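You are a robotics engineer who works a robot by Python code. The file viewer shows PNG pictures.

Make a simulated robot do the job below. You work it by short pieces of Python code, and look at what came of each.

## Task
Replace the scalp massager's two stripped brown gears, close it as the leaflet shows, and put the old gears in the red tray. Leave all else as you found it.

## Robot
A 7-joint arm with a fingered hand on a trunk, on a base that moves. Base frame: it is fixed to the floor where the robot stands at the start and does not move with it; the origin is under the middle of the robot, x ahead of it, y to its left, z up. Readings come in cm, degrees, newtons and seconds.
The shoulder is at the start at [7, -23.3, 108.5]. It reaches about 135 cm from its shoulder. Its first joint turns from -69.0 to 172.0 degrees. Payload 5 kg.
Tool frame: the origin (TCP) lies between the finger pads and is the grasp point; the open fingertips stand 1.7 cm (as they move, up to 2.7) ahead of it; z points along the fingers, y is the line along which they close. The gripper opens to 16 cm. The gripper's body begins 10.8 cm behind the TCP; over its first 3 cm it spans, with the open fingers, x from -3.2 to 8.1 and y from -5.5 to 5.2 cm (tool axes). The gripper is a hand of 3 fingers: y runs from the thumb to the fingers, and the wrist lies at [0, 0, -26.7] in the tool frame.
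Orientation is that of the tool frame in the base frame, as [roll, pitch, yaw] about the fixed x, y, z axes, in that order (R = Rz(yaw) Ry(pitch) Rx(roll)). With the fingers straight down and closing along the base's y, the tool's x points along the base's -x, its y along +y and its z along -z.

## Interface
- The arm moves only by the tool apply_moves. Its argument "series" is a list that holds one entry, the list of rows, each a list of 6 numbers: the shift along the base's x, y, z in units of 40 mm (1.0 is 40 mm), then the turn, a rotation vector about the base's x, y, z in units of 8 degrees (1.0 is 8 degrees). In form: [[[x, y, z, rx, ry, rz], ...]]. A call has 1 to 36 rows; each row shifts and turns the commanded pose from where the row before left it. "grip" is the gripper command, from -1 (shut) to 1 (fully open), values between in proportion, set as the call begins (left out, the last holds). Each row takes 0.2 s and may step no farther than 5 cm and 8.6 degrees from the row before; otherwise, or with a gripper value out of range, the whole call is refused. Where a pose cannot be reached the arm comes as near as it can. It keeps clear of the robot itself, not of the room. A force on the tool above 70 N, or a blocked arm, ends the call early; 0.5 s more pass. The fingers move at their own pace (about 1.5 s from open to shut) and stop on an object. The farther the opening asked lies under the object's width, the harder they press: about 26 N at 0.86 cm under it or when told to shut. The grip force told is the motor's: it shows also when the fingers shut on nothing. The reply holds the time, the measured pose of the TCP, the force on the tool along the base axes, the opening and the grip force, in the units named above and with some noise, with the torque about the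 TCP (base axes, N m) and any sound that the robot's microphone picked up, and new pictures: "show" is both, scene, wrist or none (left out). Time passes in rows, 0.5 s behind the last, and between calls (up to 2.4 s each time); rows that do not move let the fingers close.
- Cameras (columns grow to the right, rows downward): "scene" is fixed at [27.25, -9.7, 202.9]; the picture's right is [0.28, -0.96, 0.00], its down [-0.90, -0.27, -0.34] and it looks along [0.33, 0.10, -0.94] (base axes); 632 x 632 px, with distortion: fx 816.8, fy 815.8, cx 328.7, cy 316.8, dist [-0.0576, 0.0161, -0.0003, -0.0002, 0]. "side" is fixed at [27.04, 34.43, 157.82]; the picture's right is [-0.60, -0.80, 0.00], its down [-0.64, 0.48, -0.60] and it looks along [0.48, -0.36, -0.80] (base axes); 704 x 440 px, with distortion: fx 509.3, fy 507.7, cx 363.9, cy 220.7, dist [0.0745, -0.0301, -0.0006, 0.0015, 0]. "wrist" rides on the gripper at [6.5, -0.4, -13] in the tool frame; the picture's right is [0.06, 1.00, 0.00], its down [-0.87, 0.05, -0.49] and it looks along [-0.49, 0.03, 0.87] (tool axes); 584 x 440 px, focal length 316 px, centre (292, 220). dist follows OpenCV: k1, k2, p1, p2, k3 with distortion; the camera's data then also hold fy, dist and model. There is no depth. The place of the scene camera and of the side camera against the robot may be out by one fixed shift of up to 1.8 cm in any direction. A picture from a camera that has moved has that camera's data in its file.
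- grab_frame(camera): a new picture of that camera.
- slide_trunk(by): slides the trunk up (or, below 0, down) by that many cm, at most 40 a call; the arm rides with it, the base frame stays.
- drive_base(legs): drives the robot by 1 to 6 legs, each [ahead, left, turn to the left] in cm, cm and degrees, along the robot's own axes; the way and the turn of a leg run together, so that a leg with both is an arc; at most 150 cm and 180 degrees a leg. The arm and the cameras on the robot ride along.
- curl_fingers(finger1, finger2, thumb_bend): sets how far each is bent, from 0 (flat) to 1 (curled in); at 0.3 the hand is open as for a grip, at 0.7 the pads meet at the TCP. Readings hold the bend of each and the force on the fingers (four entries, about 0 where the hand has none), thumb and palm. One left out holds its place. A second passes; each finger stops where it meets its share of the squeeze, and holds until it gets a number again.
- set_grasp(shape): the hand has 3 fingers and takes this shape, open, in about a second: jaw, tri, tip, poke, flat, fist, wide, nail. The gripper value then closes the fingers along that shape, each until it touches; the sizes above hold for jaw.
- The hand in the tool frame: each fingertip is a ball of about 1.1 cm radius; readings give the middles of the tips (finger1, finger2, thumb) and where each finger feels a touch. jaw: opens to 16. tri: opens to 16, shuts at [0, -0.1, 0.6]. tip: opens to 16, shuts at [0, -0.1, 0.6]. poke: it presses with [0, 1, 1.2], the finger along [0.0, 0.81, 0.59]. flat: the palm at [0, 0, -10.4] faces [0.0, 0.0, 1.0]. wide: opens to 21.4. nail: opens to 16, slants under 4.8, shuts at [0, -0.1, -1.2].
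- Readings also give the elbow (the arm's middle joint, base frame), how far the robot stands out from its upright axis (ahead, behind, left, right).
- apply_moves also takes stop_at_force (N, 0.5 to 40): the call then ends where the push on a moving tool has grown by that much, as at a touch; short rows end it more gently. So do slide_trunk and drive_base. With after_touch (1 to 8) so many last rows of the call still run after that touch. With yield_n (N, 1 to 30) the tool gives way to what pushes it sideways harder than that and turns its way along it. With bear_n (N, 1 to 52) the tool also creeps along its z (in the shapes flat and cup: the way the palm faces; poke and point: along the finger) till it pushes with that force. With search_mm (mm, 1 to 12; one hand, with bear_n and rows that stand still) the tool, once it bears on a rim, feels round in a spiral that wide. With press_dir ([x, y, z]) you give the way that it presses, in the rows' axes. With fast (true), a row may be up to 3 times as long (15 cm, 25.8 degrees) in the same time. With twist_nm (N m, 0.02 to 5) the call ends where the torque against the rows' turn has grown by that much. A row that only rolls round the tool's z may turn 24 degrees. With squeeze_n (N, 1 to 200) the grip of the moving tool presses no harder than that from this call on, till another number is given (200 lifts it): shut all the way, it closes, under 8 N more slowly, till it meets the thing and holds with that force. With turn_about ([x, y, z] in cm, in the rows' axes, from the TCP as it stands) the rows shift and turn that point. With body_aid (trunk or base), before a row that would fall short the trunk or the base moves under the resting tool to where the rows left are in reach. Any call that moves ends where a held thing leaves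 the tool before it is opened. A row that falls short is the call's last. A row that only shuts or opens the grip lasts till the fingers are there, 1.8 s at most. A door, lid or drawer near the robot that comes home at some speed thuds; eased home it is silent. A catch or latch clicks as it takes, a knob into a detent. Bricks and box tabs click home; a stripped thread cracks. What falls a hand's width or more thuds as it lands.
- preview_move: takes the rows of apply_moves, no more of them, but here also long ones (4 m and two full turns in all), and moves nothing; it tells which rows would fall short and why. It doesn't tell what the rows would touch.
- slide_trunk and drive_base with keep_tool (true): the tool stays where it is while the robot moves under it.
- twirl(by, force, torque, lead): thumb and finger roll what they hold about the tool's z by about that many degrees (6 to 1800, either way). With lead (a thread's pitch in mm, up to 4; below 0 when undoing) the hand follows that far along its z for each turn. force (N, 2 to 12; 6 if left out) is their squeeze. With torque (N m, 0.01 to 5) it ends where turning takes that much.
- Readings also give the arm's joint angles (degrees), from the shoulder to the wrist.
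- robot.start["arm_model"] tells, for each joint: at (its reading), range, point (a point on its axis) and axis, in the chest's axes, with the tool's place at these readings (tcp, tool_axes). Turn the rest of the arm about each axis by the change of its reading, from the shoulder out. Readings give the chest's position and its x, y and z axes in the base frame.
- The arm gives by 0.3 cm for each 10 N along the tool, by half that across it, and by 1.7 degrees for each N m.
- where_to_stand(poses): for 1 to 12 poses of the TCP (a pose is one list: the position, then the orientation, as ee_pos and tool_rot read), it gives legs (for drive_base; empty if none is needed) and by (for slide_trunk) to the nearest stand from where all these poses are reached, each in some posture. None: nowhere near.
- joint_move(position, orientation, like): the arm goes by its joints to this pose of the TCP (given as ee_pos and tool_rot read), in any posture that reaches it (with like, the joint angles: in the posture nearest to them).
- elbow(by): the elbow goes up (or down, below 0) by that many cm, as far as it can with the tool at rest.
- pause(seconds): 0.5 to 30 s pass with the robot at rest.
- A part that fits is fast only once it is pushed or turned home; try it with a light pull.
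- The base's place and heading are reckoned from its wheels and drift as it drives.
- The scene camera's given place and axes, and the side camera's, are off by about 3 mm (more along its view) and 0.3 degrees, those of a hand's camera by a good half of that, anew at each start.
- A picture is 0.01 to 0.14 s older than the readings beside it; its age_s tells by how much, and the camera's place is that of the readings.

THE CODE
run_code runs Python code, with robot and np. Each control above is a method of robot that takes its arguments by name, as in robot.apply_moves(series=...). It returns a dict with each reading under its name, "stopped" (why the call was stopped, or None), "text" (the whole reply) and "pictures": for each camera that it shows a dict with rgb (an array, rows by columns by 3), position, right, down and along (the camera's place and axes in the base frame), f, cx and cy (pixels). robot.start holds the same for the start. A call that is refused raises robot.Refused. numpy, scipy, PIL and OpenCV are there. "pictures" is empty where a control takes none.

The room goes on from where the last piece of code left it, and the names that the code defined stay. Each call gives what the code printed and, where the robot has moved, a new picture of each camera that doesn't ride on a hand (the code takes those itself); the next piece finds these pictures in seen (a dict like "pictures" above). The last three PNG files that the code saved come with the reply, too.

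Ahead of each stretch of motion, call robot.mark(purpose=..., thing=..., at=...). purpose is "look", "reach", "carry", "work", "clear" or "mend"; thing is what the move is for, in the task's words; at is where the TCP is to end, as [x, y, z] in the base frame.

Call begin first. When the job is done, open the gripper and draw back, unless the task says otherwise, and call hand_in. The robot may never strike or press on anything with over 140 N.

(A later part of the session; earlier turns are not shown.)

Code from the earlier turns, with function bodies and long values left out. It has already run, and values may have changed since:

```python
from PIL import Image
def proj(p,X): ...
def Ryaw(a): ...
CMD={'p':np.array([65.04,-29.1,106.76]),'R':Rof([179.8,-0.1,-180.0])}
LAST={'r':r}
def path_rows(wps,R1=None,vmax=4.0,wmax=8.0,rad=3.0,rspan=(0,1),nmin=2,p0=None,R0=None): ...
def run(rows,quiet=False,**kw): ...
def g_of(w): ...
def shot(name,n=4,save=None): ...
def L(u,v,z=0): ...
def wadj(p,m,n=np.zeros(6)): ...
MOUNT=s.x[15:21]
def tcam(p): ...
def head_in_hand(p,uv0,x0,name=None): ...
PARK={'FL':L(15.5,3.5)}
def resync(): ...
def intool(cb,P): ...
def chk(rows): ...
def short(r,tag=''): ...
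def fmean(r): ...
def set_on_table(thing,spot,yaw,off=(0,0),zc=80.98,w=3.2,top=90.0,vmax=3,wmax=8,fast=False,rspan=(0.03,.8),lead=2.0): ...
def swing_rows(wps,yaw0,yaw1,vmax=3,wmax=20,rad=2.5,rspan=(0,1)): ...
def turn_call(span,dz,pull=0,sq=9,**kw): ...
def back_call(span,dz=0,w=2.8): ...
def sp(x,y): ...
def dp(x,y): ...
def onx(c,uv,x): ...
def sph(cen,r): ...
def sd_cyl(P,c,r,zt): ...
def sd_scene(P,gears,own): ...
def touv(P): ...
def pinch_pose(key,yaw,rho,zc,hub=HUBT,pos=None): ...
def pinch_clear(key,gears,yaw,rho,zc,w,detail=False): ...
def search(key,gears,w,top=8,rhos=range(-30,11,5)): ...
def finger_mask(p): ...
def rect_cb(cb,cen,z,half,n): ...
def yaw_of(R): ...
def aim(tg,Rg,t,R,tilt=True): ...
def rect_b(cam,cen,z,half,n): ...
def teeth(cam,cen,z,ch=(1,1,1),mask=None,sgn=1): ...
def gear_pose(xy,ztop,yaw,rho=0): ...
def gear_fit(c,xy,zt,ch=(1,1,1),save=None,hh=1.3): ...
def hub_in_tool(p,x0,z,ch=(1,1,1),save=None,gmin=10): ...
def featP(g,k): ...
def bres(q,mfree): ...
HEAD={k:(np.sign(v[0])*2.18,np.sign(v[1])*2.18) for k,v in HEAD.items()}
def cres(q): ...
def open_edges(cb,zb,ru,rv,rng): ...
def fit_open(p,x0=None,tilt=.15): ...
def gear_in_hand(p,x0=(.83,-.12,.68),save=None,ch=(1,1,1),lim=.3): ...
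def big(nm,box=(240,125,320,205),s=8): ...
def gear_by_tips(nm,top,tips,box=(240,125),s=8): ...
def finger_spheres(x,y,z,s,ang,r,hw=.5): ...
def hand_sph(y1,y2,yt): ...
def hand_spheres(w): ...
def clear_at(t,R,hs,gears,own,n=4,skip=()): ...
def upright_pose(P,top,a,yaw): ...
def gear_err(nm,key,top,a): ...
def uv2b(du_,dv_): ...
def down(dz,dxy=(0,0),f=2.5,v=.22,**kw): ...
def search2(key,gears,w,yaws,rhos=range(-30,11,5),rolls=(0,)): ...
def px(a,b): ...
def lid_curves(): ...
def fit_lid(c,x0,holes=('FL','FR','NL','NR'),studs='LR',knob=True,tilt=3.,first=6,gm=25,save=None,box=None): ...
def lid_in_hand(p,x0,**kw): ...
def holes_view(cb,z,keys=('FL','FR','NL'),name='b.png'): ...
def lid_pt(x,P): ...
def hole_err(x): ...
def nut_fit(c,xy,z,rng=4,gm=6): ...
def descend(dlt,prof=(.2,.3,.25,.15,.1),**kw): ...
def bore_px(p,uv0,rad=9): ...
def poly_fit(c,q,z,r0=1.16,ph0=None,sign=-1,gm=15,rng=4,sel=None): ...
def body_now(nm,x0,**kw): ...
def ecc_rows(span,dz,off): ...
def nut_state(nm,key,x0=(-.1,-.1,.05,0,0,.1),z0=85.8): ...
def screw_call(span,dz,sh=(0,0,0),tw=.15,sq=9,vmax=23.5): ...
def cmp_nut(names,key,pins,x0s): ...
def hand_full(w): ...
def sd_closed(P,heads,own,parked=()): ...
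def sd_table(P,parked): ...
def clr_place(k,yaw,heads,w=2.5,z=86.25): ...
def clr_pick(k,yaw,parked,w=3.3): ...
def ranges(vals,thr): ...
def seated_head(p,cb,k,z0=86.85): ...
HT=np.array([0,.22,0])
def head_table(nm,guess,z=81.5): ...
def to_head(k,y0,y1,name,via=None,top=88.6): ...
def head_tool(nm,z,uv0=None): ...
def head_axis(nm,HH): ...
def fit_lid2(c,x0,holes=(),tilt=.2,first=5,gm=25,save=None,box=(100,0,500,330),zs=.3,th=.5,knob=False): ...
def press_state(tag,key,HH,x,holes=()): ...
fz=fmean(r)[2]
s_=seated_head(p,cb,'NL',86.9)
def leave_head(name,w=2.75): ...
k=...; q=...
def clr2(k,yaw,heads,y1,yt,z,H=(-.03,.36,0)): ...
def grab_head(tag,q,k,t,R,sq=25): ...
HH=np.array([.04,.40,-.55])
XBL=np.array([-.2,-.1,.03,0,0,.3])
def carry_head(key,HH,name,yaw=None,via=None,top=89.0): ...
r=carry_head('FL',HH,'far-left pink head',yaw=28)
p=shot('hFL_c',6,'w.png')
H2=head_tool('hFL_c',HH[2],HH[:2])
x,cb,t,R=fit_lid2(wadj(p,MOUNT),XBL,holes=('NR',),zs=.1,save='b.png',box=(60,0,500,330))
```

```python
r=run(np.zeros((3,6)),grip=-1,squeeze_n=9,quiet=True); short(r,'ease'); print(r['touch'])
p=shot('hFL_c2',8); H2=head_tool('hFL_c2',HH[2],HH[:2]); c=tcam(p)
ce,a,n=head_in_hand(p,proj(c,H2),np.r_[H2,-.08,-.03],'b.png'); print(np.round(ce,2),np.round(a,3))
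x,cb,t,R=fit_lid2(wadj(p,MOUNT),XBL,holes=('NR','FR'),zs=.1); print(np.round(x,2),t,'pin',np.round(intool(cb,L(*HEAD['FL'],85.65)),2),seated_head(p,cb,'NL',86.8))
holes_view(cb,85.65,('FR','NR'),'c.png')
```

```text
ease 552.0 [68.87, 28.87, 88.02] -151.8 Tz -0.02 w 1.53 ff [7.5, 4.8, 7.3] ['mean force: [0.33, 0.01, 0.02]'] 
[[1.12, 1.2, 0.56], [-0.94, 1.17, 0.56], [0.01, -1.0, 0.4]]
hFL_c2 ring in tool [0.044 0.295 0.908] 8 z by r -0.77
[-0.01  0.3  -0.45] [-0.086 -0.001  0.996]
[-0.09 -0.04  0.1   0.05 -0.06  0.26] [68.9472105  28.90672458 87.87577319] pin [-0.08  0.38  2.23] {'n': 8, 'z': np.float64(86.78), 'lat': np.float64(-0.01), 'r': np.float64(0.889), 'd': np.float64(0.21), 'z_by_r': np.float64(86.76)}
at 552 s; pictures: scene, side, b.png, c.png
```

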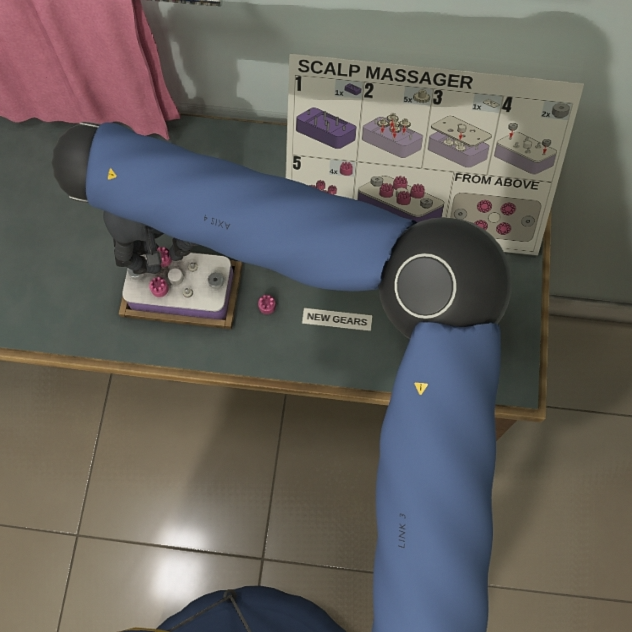

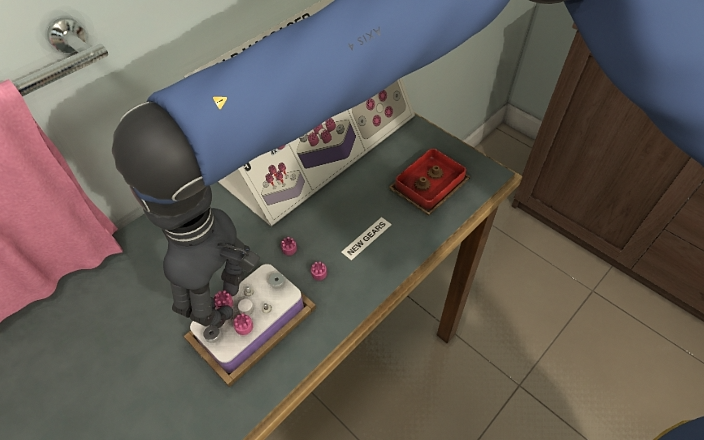

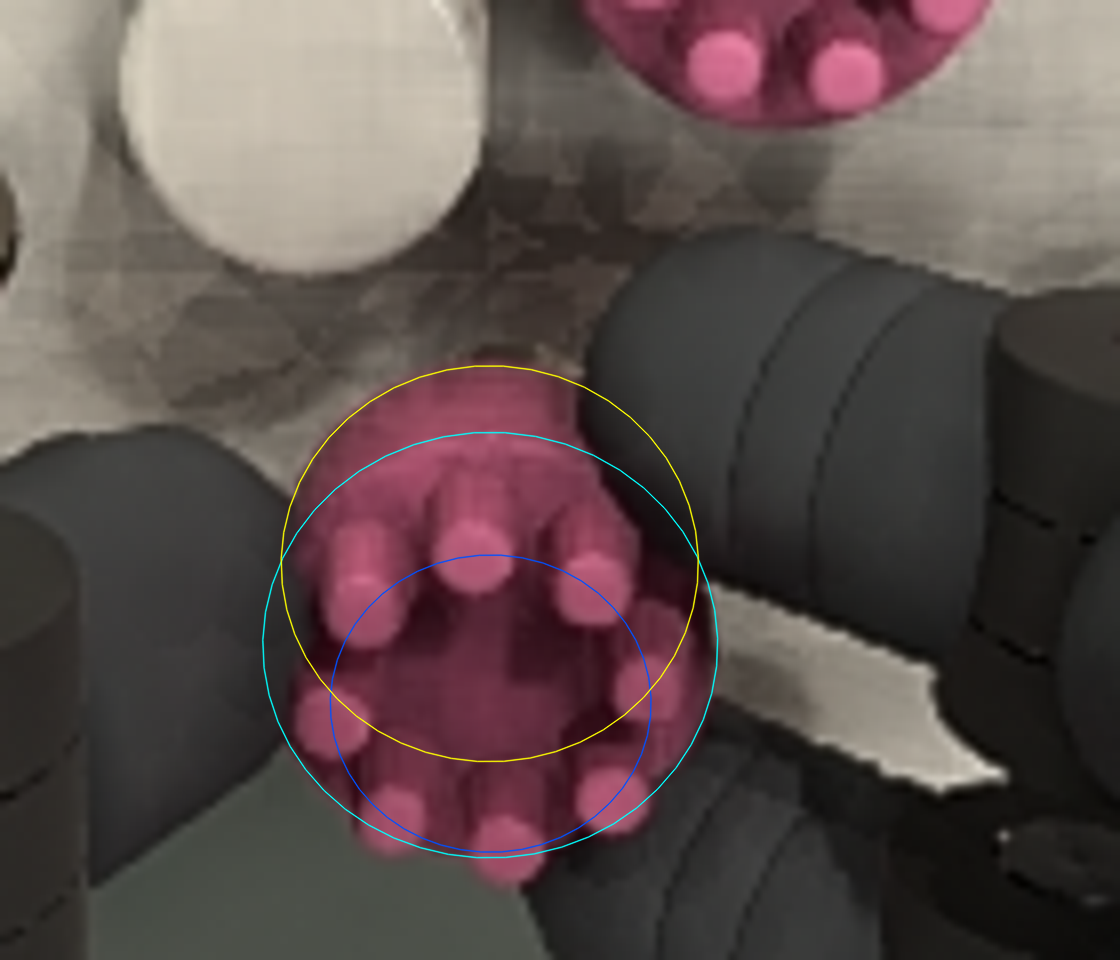

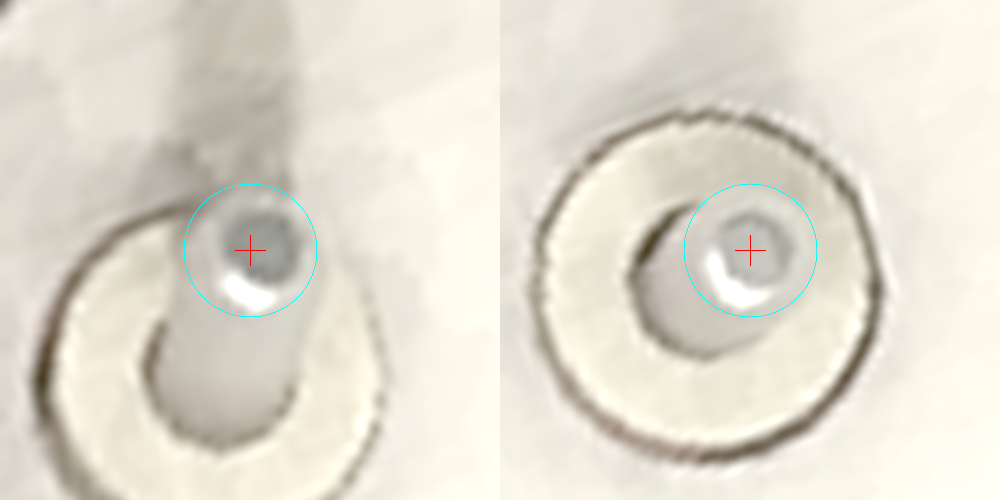

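```python
dlt=R.apply([.03,.03,0])
rows=[[dlt[0]/4,dlt[1]/4,-.1/4,0,0,0]]+[[0,0,-.16/4,0,0,0]]*7
r=run(rows,stop_at_force=3.5,quiet=True); short(r,'down'); print(r['touch'],r['ft_force'])
p=shot('hFL_d',4); H2=head_tool('hFL_d',-.47,H2[:2]); head_axis('hFL_d',H2)
x,cb,t,R=fit_lid2(wadj(p,MOUNT),x,holes=('FR','NR'),zs=.1); print(np.round(x,2),t,'pin',np.round(intool(cb,L(*HEAD['FL'],85.65)),2))
Image.fromarray(np.hstack([big(n,(235,145,345,255),7) for n in('hFL_c2','hFL_d')])).save('b.png')
```

```text
down 554.0 [68.75, 28.9, 86.95] -151.8 Tz 0.01 w 1.56 ff [7.6, 4.8, 5.7] ["stopped in row 8: the force on the tool changed by as much as was asked; the commanded pose now lies on the row's line, as far along as the tool got"] stopped in row 8: the force on the tool changed by as much as was asked; the commanded pose now lies on the row's line, as far along as the tool got
[[0.98, 1.11, 0.47], [-1.02, 1.16, 0.5], [-0.06, -1.06, 0.38]] [-0.3, 1.1, -1.5]
hFL_d ring in tool [-0.046  0.231  0.91 ] 8 z by r -0.71
hFL_d free fit [-0.05  0.23 -0.46] axis [-0.062  0.051  0.997] 8
[-0.16  0.05  0.02  0.04 -0.03  0.22] [68.90370742 28.866593   86.97699164] pin [-0.14  0.39  1.33]
at 554 s; pictures: scene, side, b.png
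```

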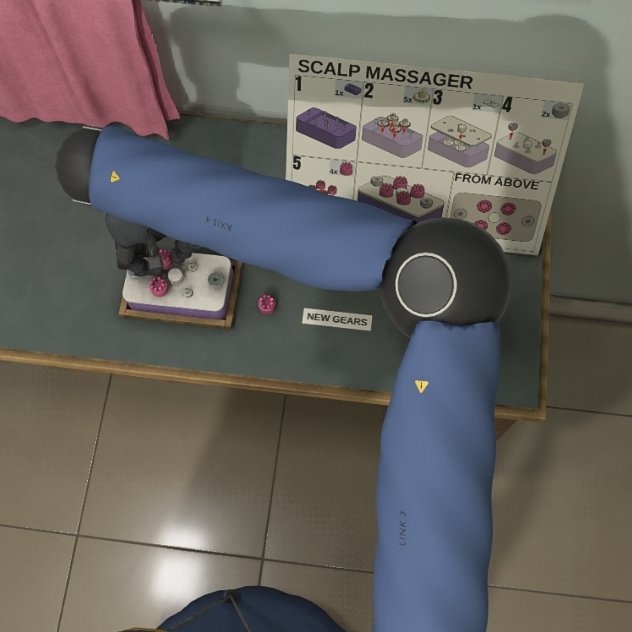

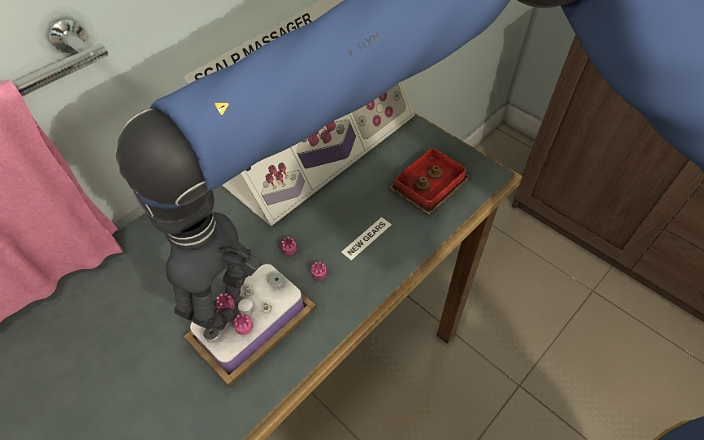

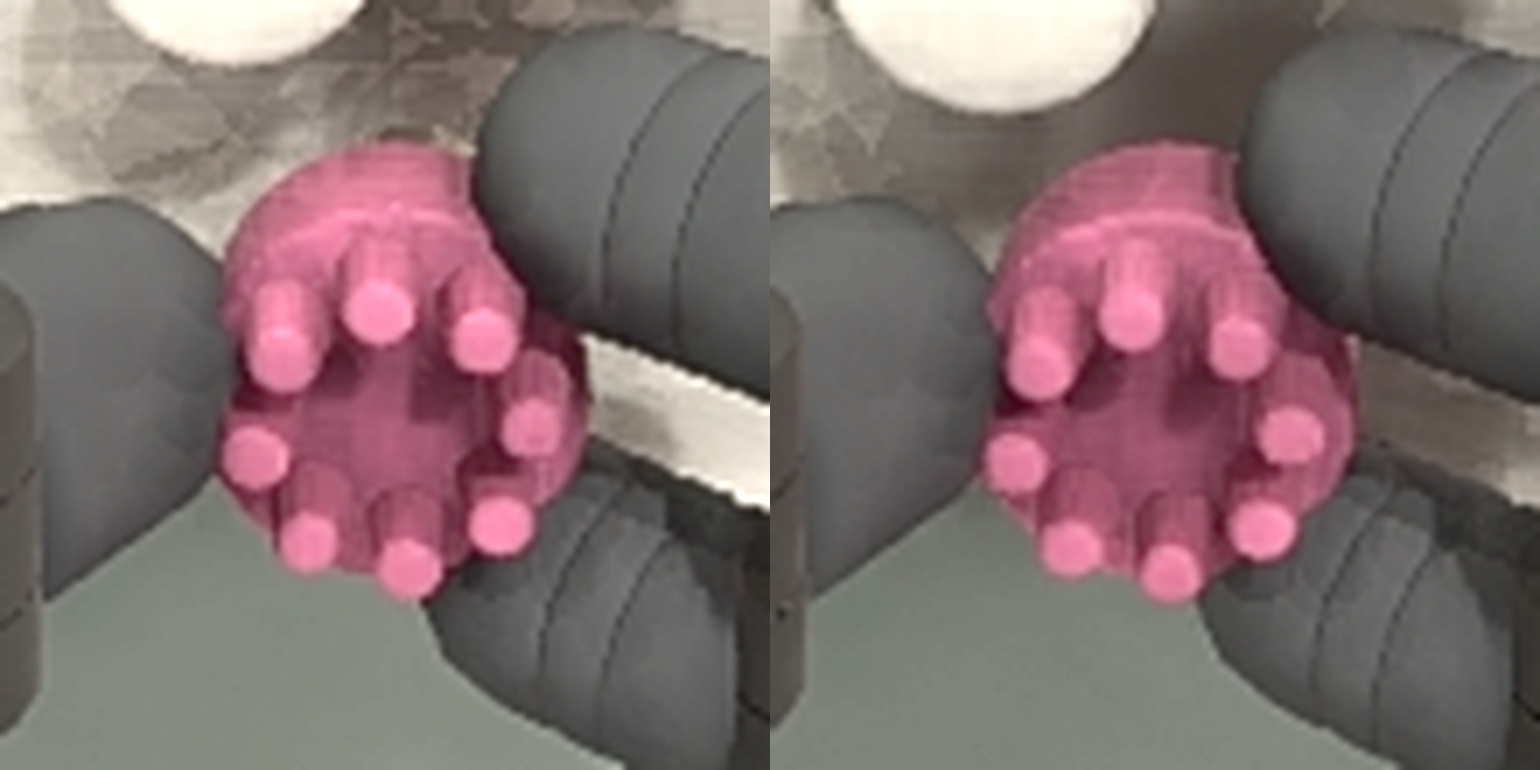

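```python
resync()
robot.mark(purpose='work',thing='far-left pink head: press it home',at=[68.8,28.9,86.3])
dlt=R.apply([-.07,.06,0])
r=run([[dlt[0]/4,dlt[1]/4,0,0,0,0],[0]*6],grip=-1,squeeze_n=25,quiet=True); short(r,'close')
r=run([[0,0,-.15/4,0,0,0]]*10,stop_at_force=18,quiet=True); short(r,'press'); print(r['touch'],r['ft_force'])
p=shot('hFL_e',5,'w.png'); x,cb,t,R=fit_lid2(wadj(p,MOUNT),x,holes=('FR','NR'),zs=.1)
print('body',np.round(x,2),'tcp',np.round(t,2),'pin',np.round(intool(cb,L(*HEAD['FL'],85.65)),2),seated_head(p,cb,'FL',86.9))
```

```text
close 554.8 [68.79, 28.91, 86.96] -151.8 Tz -0.01 w 1.56 ff [16.1, 10.6, 20.5] [] 
press 557.3 [68.9, 28.8, 85.94] -151.9 Tz -0.01 w 1.39 ff [11.7, 11.4, 24.4] ['heard: snap'] 
[[1.21, 1.09, 0.41], [-1.2, 1.1, 0.58], [0.01, -1.04, 0.5]] [-0.2, -1.6, 8.0]
body [-0.06 -0.02  0.02 -0.01 -0.02  0.7 ] tcp [68.96 28.86 85.92] pin [-0.09  0.43  0.27] {'n': 8, 'z': np.float64(86.84), 'lat': np.float64(-0.08), 'r': np.float64(0.893), 'd': np.float64(0.55), 'z_by_r': np.float64(86.88)}
at 557 s; pictures: scene, side, w.png
```

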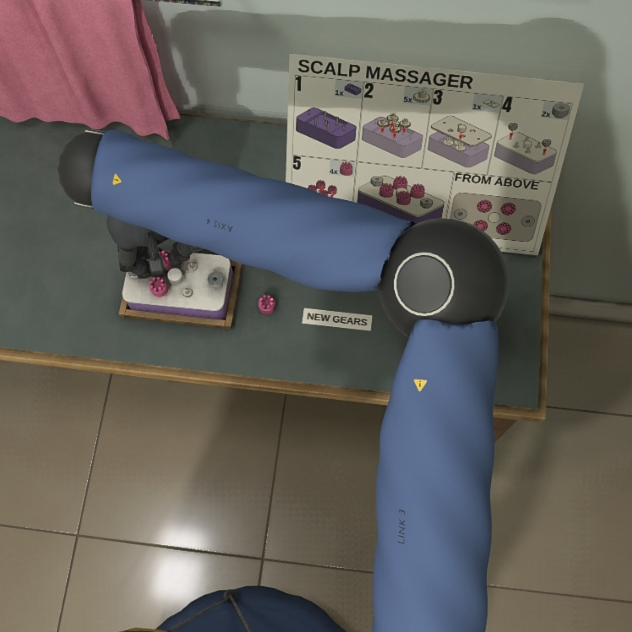

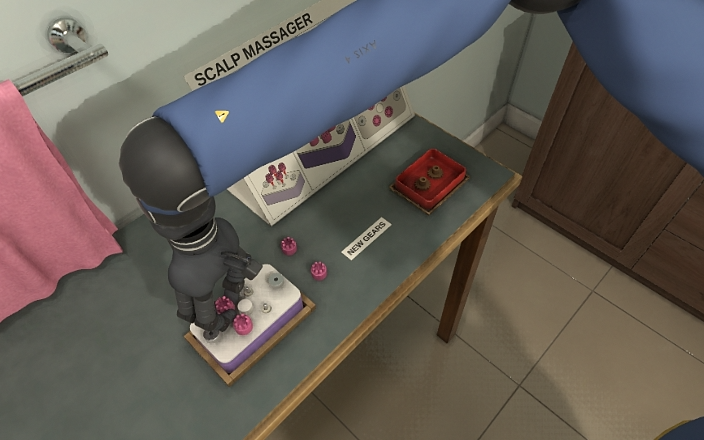

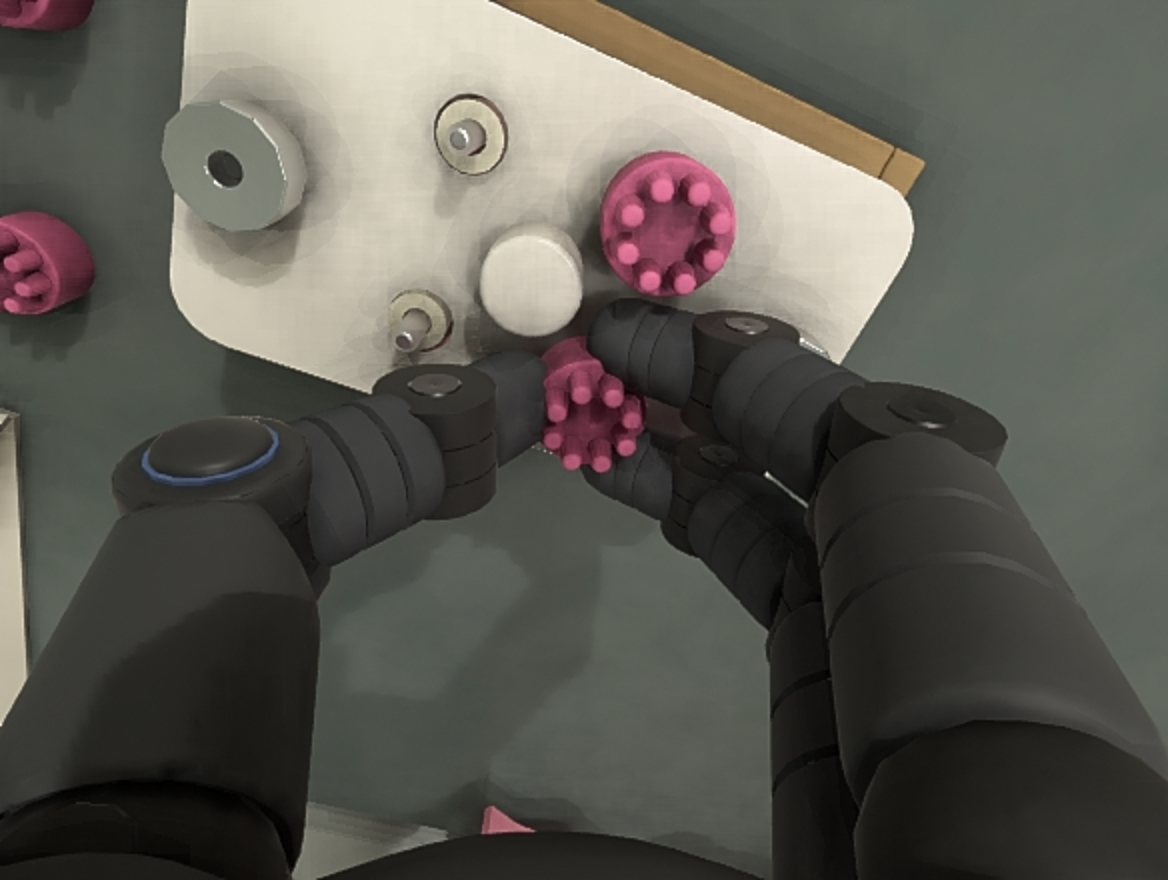

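```python
def pull_check(key,tag,x,holes):
    f0=LAST['r']['ft_force'][2]; d=(f0+2.4)*.053
    r=run([[0,0,d*.45/4,0,0,0],[0,0,d*.35/4,0,0,0],[0,0,d*.2/4,0,0,0]]+[[0]*6]*3,quiet=True); short(r,'pull'); fz=fmean(r)[2]
    if fz>-1.6:
        r=run([[0,0,(fz+2.6)*.055/4,0,0,0]]+[[0]*6]*3,quiet=True); short(r,'pull'); fz=fmean(r)[2]
    p=shot(tag,3); x,cb,t,R=fit_lid2(wadj(p,MOUNT),x,holes=holes,zs=.3); s_=seated_head(p,cb,key,86.85); print(np.round(x,2),np.round(t,2),s_)
    return fz,s_,x
fz,s_,x=pull_check('FL','hFL_pull',x,('FR','NR'))
```

```text
pull 558.6 [68.87, 28.82, 85.98] -151.9 Tz -0.02 w 1.36 ff [11.4, 10.4, 19.1] ['mean force: [0.47, -1.35, -2.28]'] 
[-0.06 -0.04  0.07  0.   -0.05  0.72] [68.95 28.87 85.96] {'n': 8, 'z': np.float64(86.81), 'lat': np.float64(-0.1), 'r': np.float64(0.899), 'd': np.float64(0.54), 'z_by_r': np.float64(86.94)}
at 559 s; pictures: scene, side
```

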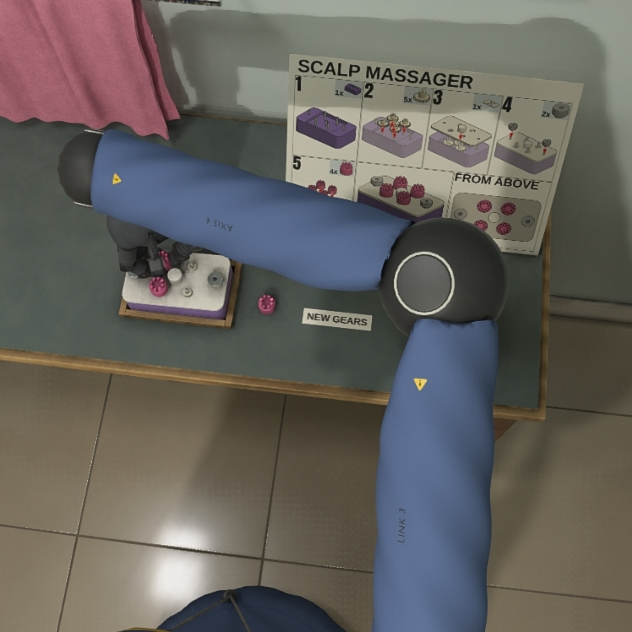

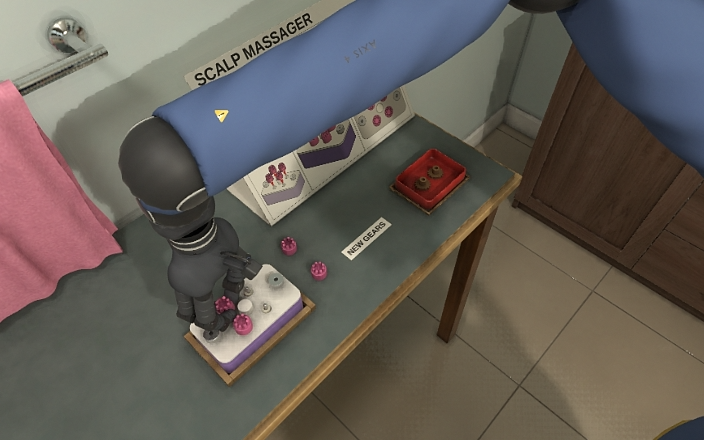

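```python
def leave_head(name,w=2.7,ztop=89.0):
    dz=ztop-LAST['r']['ee_pos'][2]
    robot.mark(purpose='clear',thing=name,at=[float(CMD['p'][0]),float(CMD['p'][1]),ztop])
    r=run([[0]*6]+[[0,0,dz*f/4,0,0,0] for f in(.12,.24,.32,.32)],grip=g_of(w),quiet=True); short(r,'open'); print(r.get('touch')); resync(); return r
r=leave_head('far-left pink head'); p=shot('hFL_done',4); x,cb,t,R=fit_lid2(wadj(p,MOUNT),x,holes=('FR','NR'),zs=.3); print(np.round(x,2),seated_head(p,cb,'FL',86.85),t)
XBL=x.copy(); XBL[2:5]=[.03,0,0]
rows=to_head('NR',28,82,'near-right pink head',top=89.7); print(len(rows))
r=run(rows,grip=g_of(3.3),quiet=True); short(r,'hover')
p=shot('hNR_h',4,'w.png'); q,k,t,R=head_table('hNR_h',PARK['NR'])
```

```text
open 560.8 [68.99, 28.81, 89.18] -151.9 Tz -0.02 w 2.77 ff [0.0, 0.1, 0.0] [] 
None
[-0.04 -0.01  0.05 -0.12  0.04  0.67] {'n': 8, 'z': np.float64(86.76), 'lat': np.float64(-0.03), 'r': np.float64(0.894), 'd': np.float64(0.43), 'z_by_r': np.float64(86.83)} [68.98370652 28.8263457  89.12732402]
13
hover 563.8 [68.46, 12.7, 83.87] -98.0 Tz 0.04 w 3.28 ff [0.1, 0.0, 0.1] [] 
hNR_h ring [68.296 12.575  0.886] 8 z by r 81.40 in tool [0.17 0.18 2.38]
at 564 s; pictures: scene, side, w.png
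```

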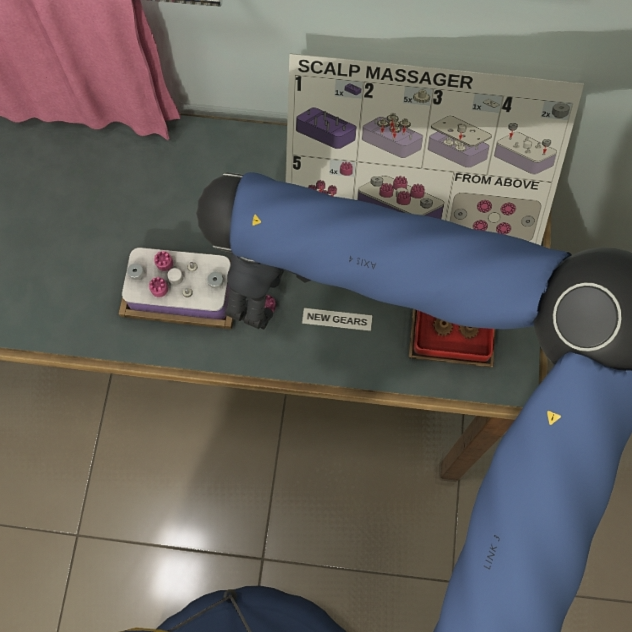

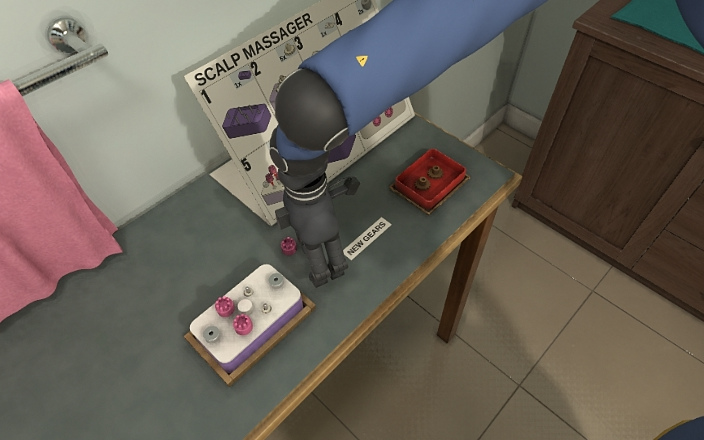

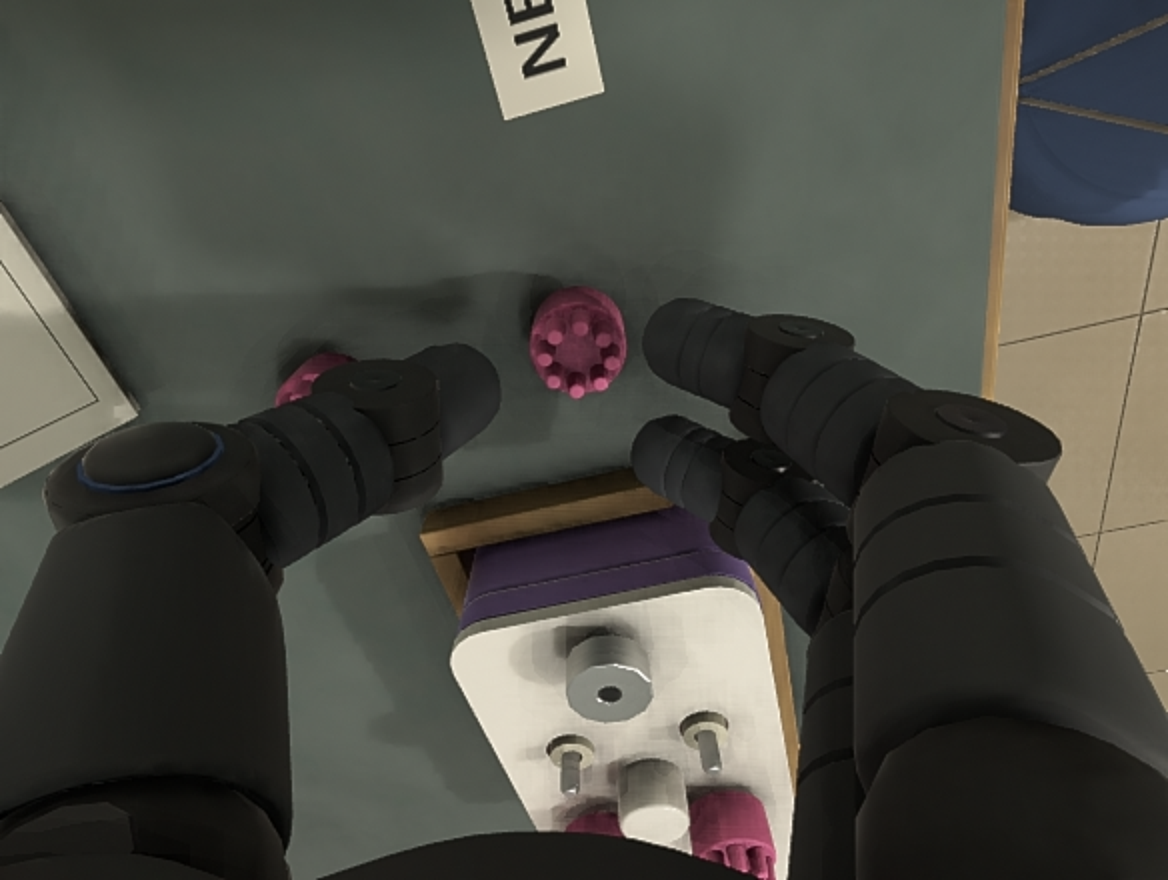

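```python
def grab_head(tag,q,k,t,R,sq=11,z=81.17):
    dlt=R.apply(np.r_[k[:2]-HT[:2],0]); dlt[2]=z-t[2]
    r=descend(dlt,(.16,.26,.26,.17,.1,.05)); short(r,'down'); print(r['ft_force'])
    p=shot(tag+'_p',3); q,k,t,R=head_table(tag+'_p',q); ok=False
    if np.abs(k[:2]-HT[:2]).max()<.25 and max(r['finger forces'])<2:
        r=run(np.zeros((4,6)),grip=-1,squeeze_n=sq,quiet=True); short(r,'close'); print(r['touch'],r['fingertips']); ok=min(r['finger forces'][i] for i in(0,1,4))>2
    p=shot(tag+'_g',4); Image.fromarray(np.hstack([big(n,(235,145,345,255),7) for n in(tag+'_p',tag+'_g')])).save('b.png')
    head_axis(tag+'_p',k); H=head_tool(tag+'_g',k[2]); head_axis(tag+'_g',H); return H,ok
HH,ok=grab_head('hNR',q,k,t,R)
if ok:
    r=carry_head('NR',HH,'near-right pink head',yaw=83,top=89.0)
    p=shot('hNR_c',8,'w.png'); H2=head_tool('hNR_c',HH[2],HH[:2]); ce,a=head_axis('hNR_c',H2)
    x,cb,t,R=fit_lid2(wadj(p,MOUNT),XBL,holes=('FR',),zs=.1); print(np.round(x,2),t,'pin',np.round(intool(cb,L(*HEAD['NR'],85.65)),2),seated_head(p,cb,'NL',86.8),seated_head(p,cb,'FL',86.8))
    holes_view(cb,85.65,('FR',),'c.png')
```

```text
down 565.2 [68.42, 12.59, 81.35] -98.0 Tz -0.01 w 3.28 ff [0.0, 0.0, 0.0] [] 
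[-0.2, -1.5, -0.4]
hNR_p ring [68.243 12.71   0.895] 8 z by r 81.55 in tool [-0.09  0.19 -0.15]
close 567.0 [68.47, 12.61, 81.34] -98.0 Tz 0.02 w 1.76 ff [4.9, 5.6, 9.4] ['mean force: [-0.19, -0.13, 0.36]'] 
[[0.91, 1.34, 0.6], [-1.0, 1.24, 0.57], [0.04, -1.03, 0.6]] [[1.53, 1.79, 0.56], [-1.43, 1.89, 0.64], [-0.03, -1.96, 0.41]]
hNR_p free fit [-0.09  0.19 -0.17] axis [-0.011 -0.01   1.   ] 8
hNR_g ring in tool [-0.105  0.302  0.887] 8 z by r -0.08
hNR_g free fit [-0.16  0.31 -0.05] axis [-0.009 -0.019  1.   ] 8
hover 569.9 [65.39, 24.19, 88.5] -96.7 Tz 0.0 w 1.7 ff [4.6, 5.8, 8.7] [] 
[[0.76, 1.29, 0.63], [-1.03, 1.3, 0.67], [-0.02, -1.02, 0.73]]
hNR_c ring in tool [-0.099  0.265  0.884] 8 z by r -0.03
hNR_c free fit [-0.16  0.26 -0.05] axis [0.016 0.014 1.   ] 8
[-0.14  0.12  0.1  -0.07 -0.14  0.76] [65.52543004 24.10927946 88.35459839] pin [-0.1   0.25  2.7 ] {'n': 8, 'z': np.float64(86.86), 'lat': np.float64(-0.02), 'r': np.float64(0.902), 'd': np.float64(0.74), 'z_by_r': np.float64(87.05)} {'n': 8, 'z': np.float64(86.94), 'lat': np.float64(-0.04), 'r': np.float64(0.896), 'd': np.float64(0.85), 'z_by_r': np.float64(87.04)}
at 570 s; pictures: scene, side, b.png, w.png, c.png
```

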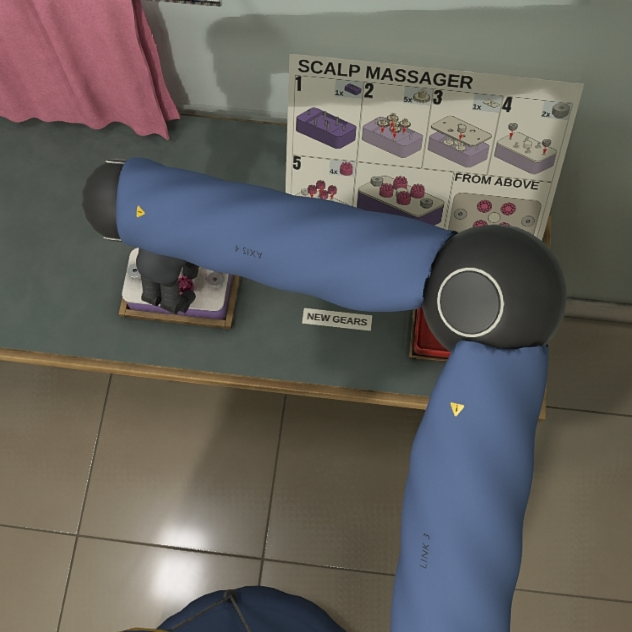

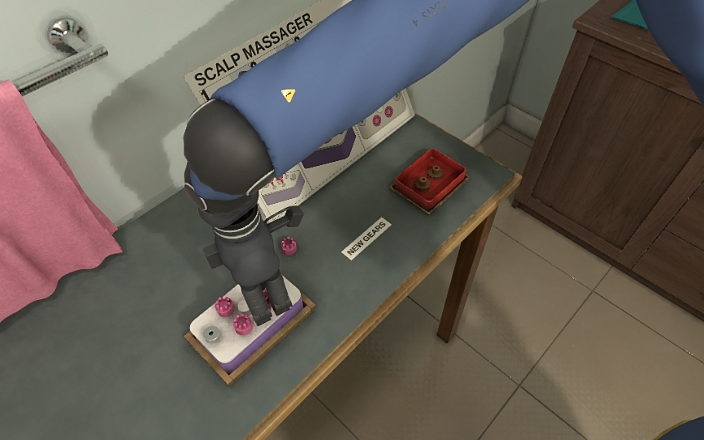

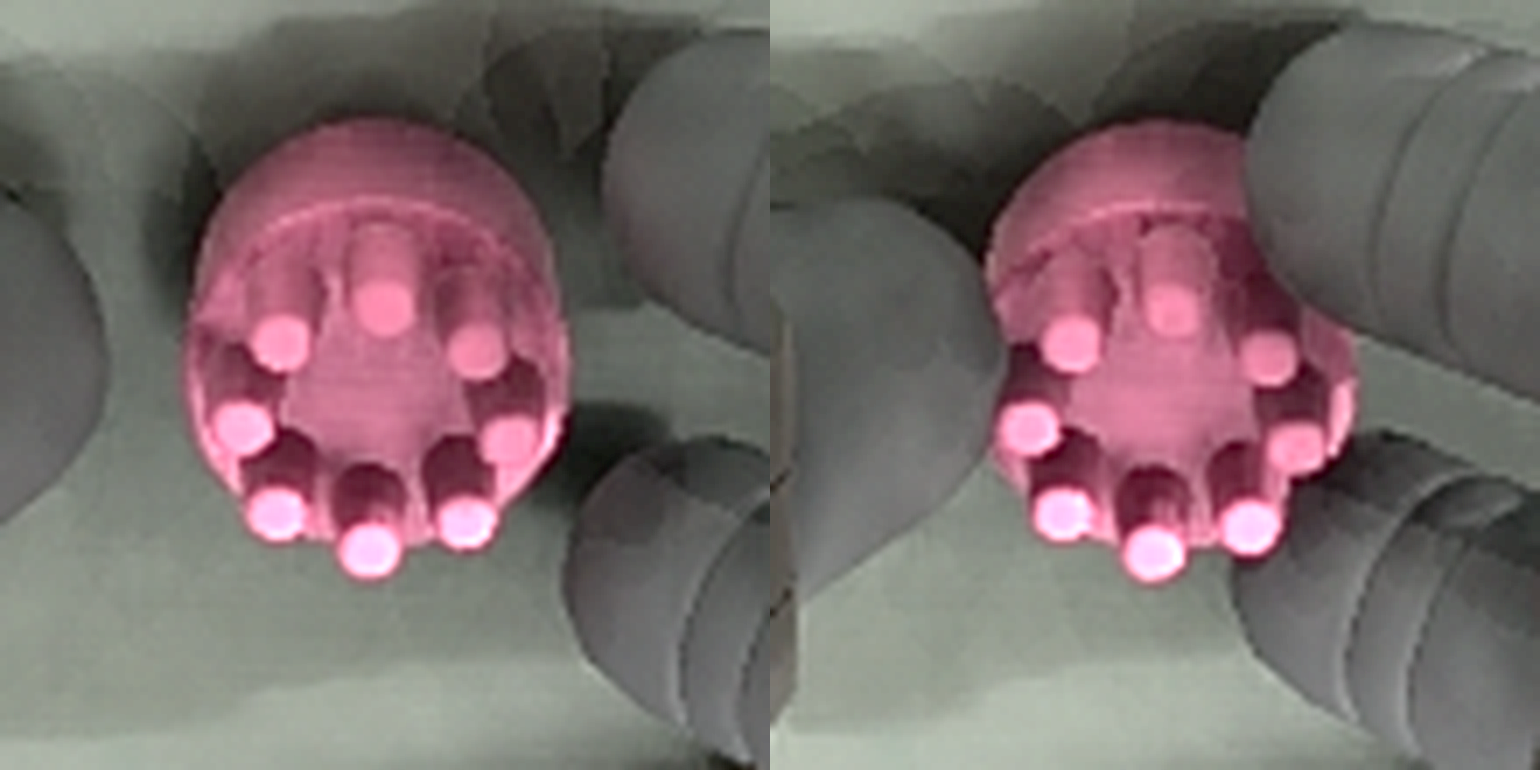

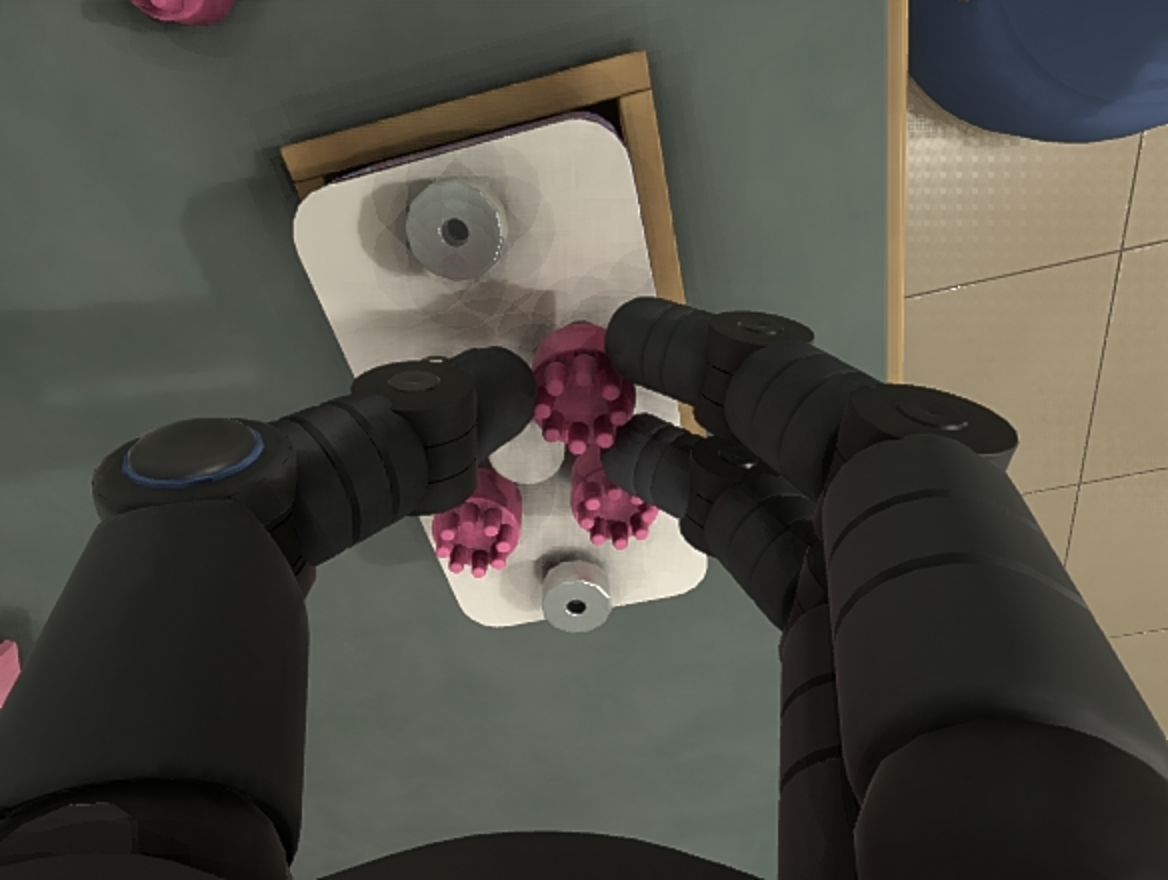

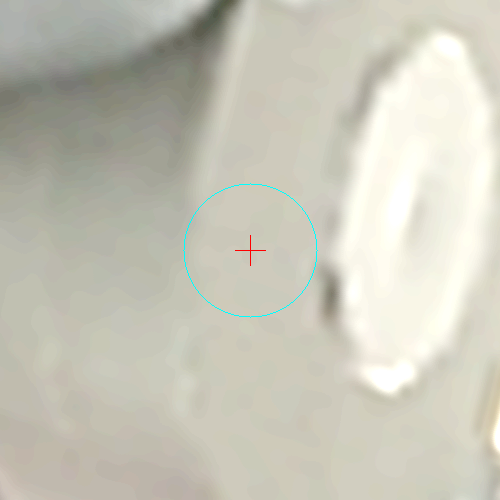

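```python
dlt=R.apply([-.04,-.08,0])
rows=[[dlt[0]/4,dlt[1]/4,-.15/4,0,0,0],[0,0,-.2/4,0,0,0]]+[[0,0,-.16/4,0,0,0]]*7
r=run(rows,stop_at_force=3.5,quiet=True); short(r,'down'); print(r['touch'],r['ft_force'])
p=shot('hNR_d',4); H2=head_tool('hNR_d',-.12,H2[:2]); head_axis('hNR_d',H2)
x,cb,t,R=fit_lid2(wadj(p,MOUNT),x,holes=(),zs=.1); print(np.round(x,2),t,'pin',np.round(intool(cb,L(*HEAD['NR'],85.65)),2))
Image.fromarray(np.hstack([big(n,(235,145,345,255),7) for n in('hNR_c','hNR_d')])).save('b.png')
```

```text
down 571.8 [65.51, 24.11, 87.57] -96.7 Tz -0.02 w 1.7 ff [4.8, 5.9, 8.1] ["stopped in row 7: the force on the tool changed by as much as was asked; the commanded pose now lies on the row's line, as far along as the tool got"] stopped in row 7: the force on the tool changed by as much as was asked; the commanded pose now lies on the row's line, as far along as the tool got
[[0.83, 1.26, 0.71], [-0.95, 1.32, 0.7], [-0.06, -0.91, 0.83]] [-0.2, 0.4, -0.5]
hNR_d ring in tool [-0.105  0.233  0.882] 8 z by r 0.03
hNR_d free fit [-0.18  0.23  0.01] axis [0.025 0.043 0.999] 8
[-0.12  0.04  0.03  0.01 -0.18  0.78] [65.59037798 24.114197   87.53685213] pin [-0.09  0.31  1.89]
at 572 s; pictures: scene, side, b.png
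```

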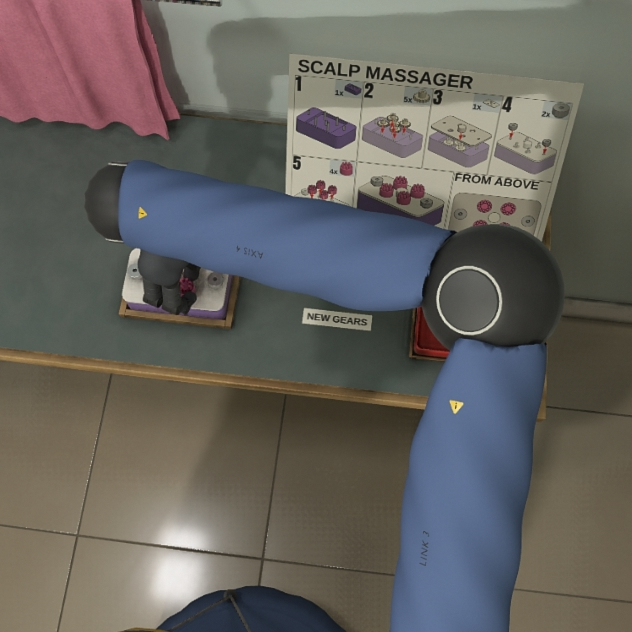

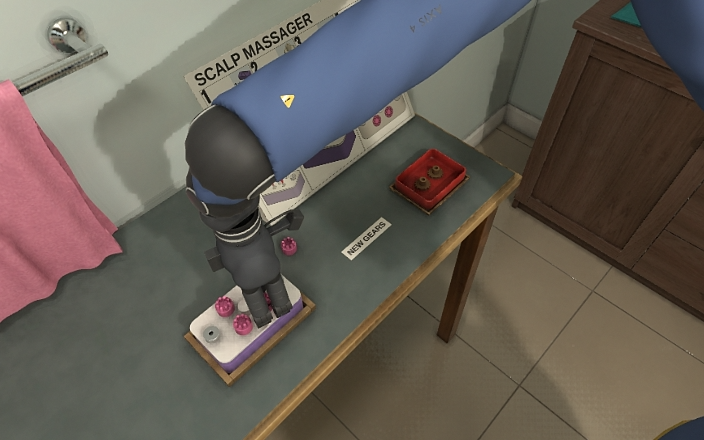

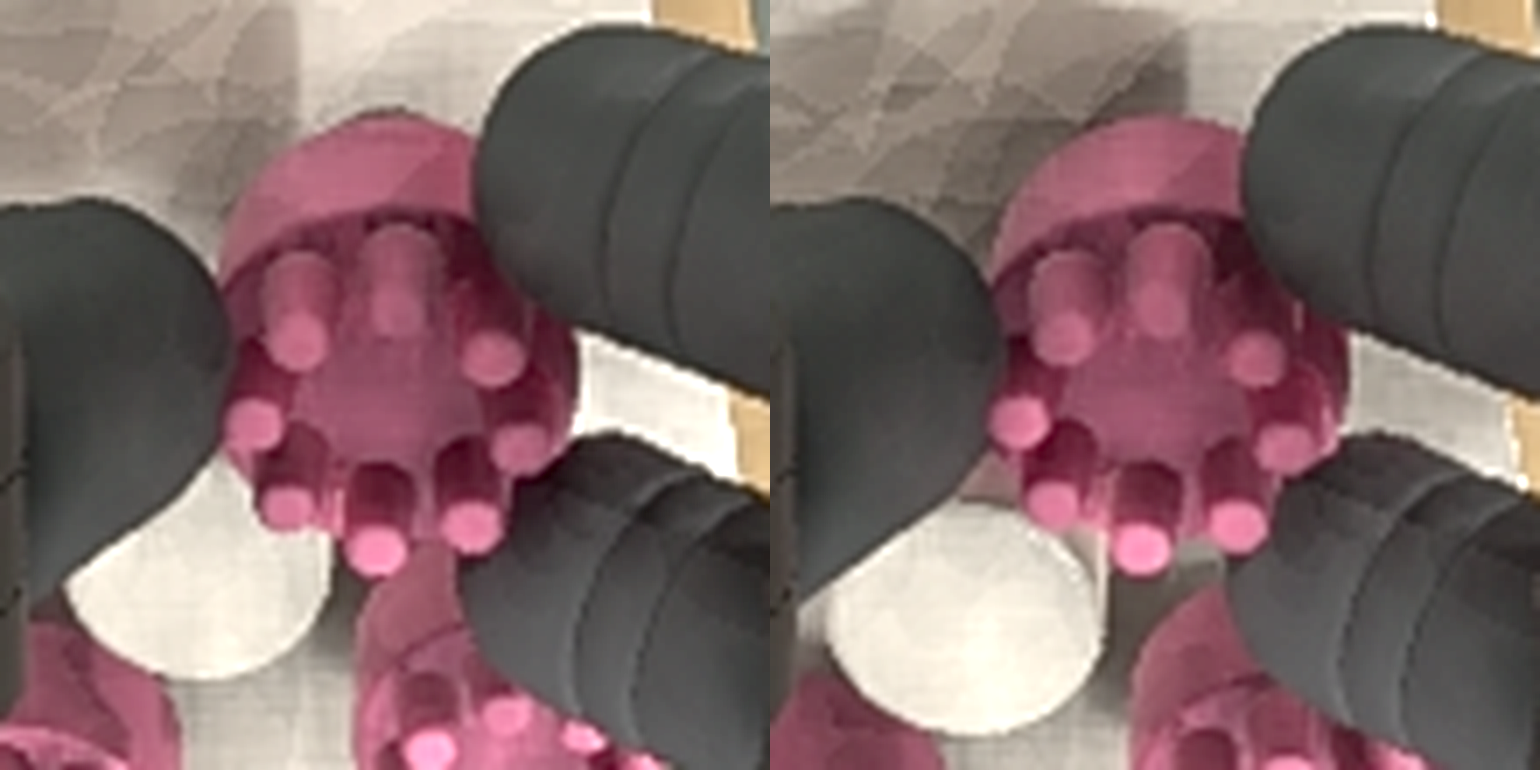

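```python
resync()
robot.mark(purpose='work',thing='near-right pink head: press it home',at=[65.5,24.1,86.7])
dlt=R.apply([0,.04,0])
r=run([[dlt[0]/4,dlt[1]/4,-.05/4,0,0,0],[0]*6],grip=-1,squeeze_n=25,quiet=True); short(r,'close')
r=run([[0,0,-.15/4,0,0,0]]*10,stop_at_force=18,quiet=True); short(r,'press'); print(r['touch'],r['ft_force'])
p=shot('hNR_e',5,'w.png'); x,cb,t,R=fit_lid2(wadj(p,MOUNT),x,holes=(),zs=.1)
print('body',np.round(x,2),'tcp',np.round(t,2),'pin',np.round(intool(cb,L(*HEAD['NR'],85.65)),2),seated_head(p,cb,'NR',86.9))
```

```text
close 572.4 [65.53, 24.1, 87.58] -96.7 Tz 0.02 w 1.66 ff [10.4, 12.1, 18.5] [] 
press 574.7 [65.44, 23.95, 87.22] -96.7 Tz -0.02 w 1.68 ff [12.9, 13.3, 21.7] ["stopped in row 9: the force on the tool changed by as much as was asked; the commanded pose now lies on the row's line, as far along as the tool got"] stopped in row 9: the force on the tool changed by as much as was asked; the commanded pose now lies on the row's line, as far along as the tool got
[[0.91, 1.06, 0.63], [-1.02, 1.18, 0.65], [0.03, -1.0, 0.71]] [0.1, -0.6, 1.9]
body [-0.17 -0.08 -0.03 -0.   -0.1   0.73] tcp [65.63 24.09 87.21] pin [-0.11  0.36  1.56] {'n': 8, 'z': np.float64(87.28), 'lat': np.float64(0.16), 'r': np.float64(0.894), 'd': np.float64(0.5), 'z_by_r': np.float64(87.33)}
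at 575 s; pictures: scene, side, w.png
```

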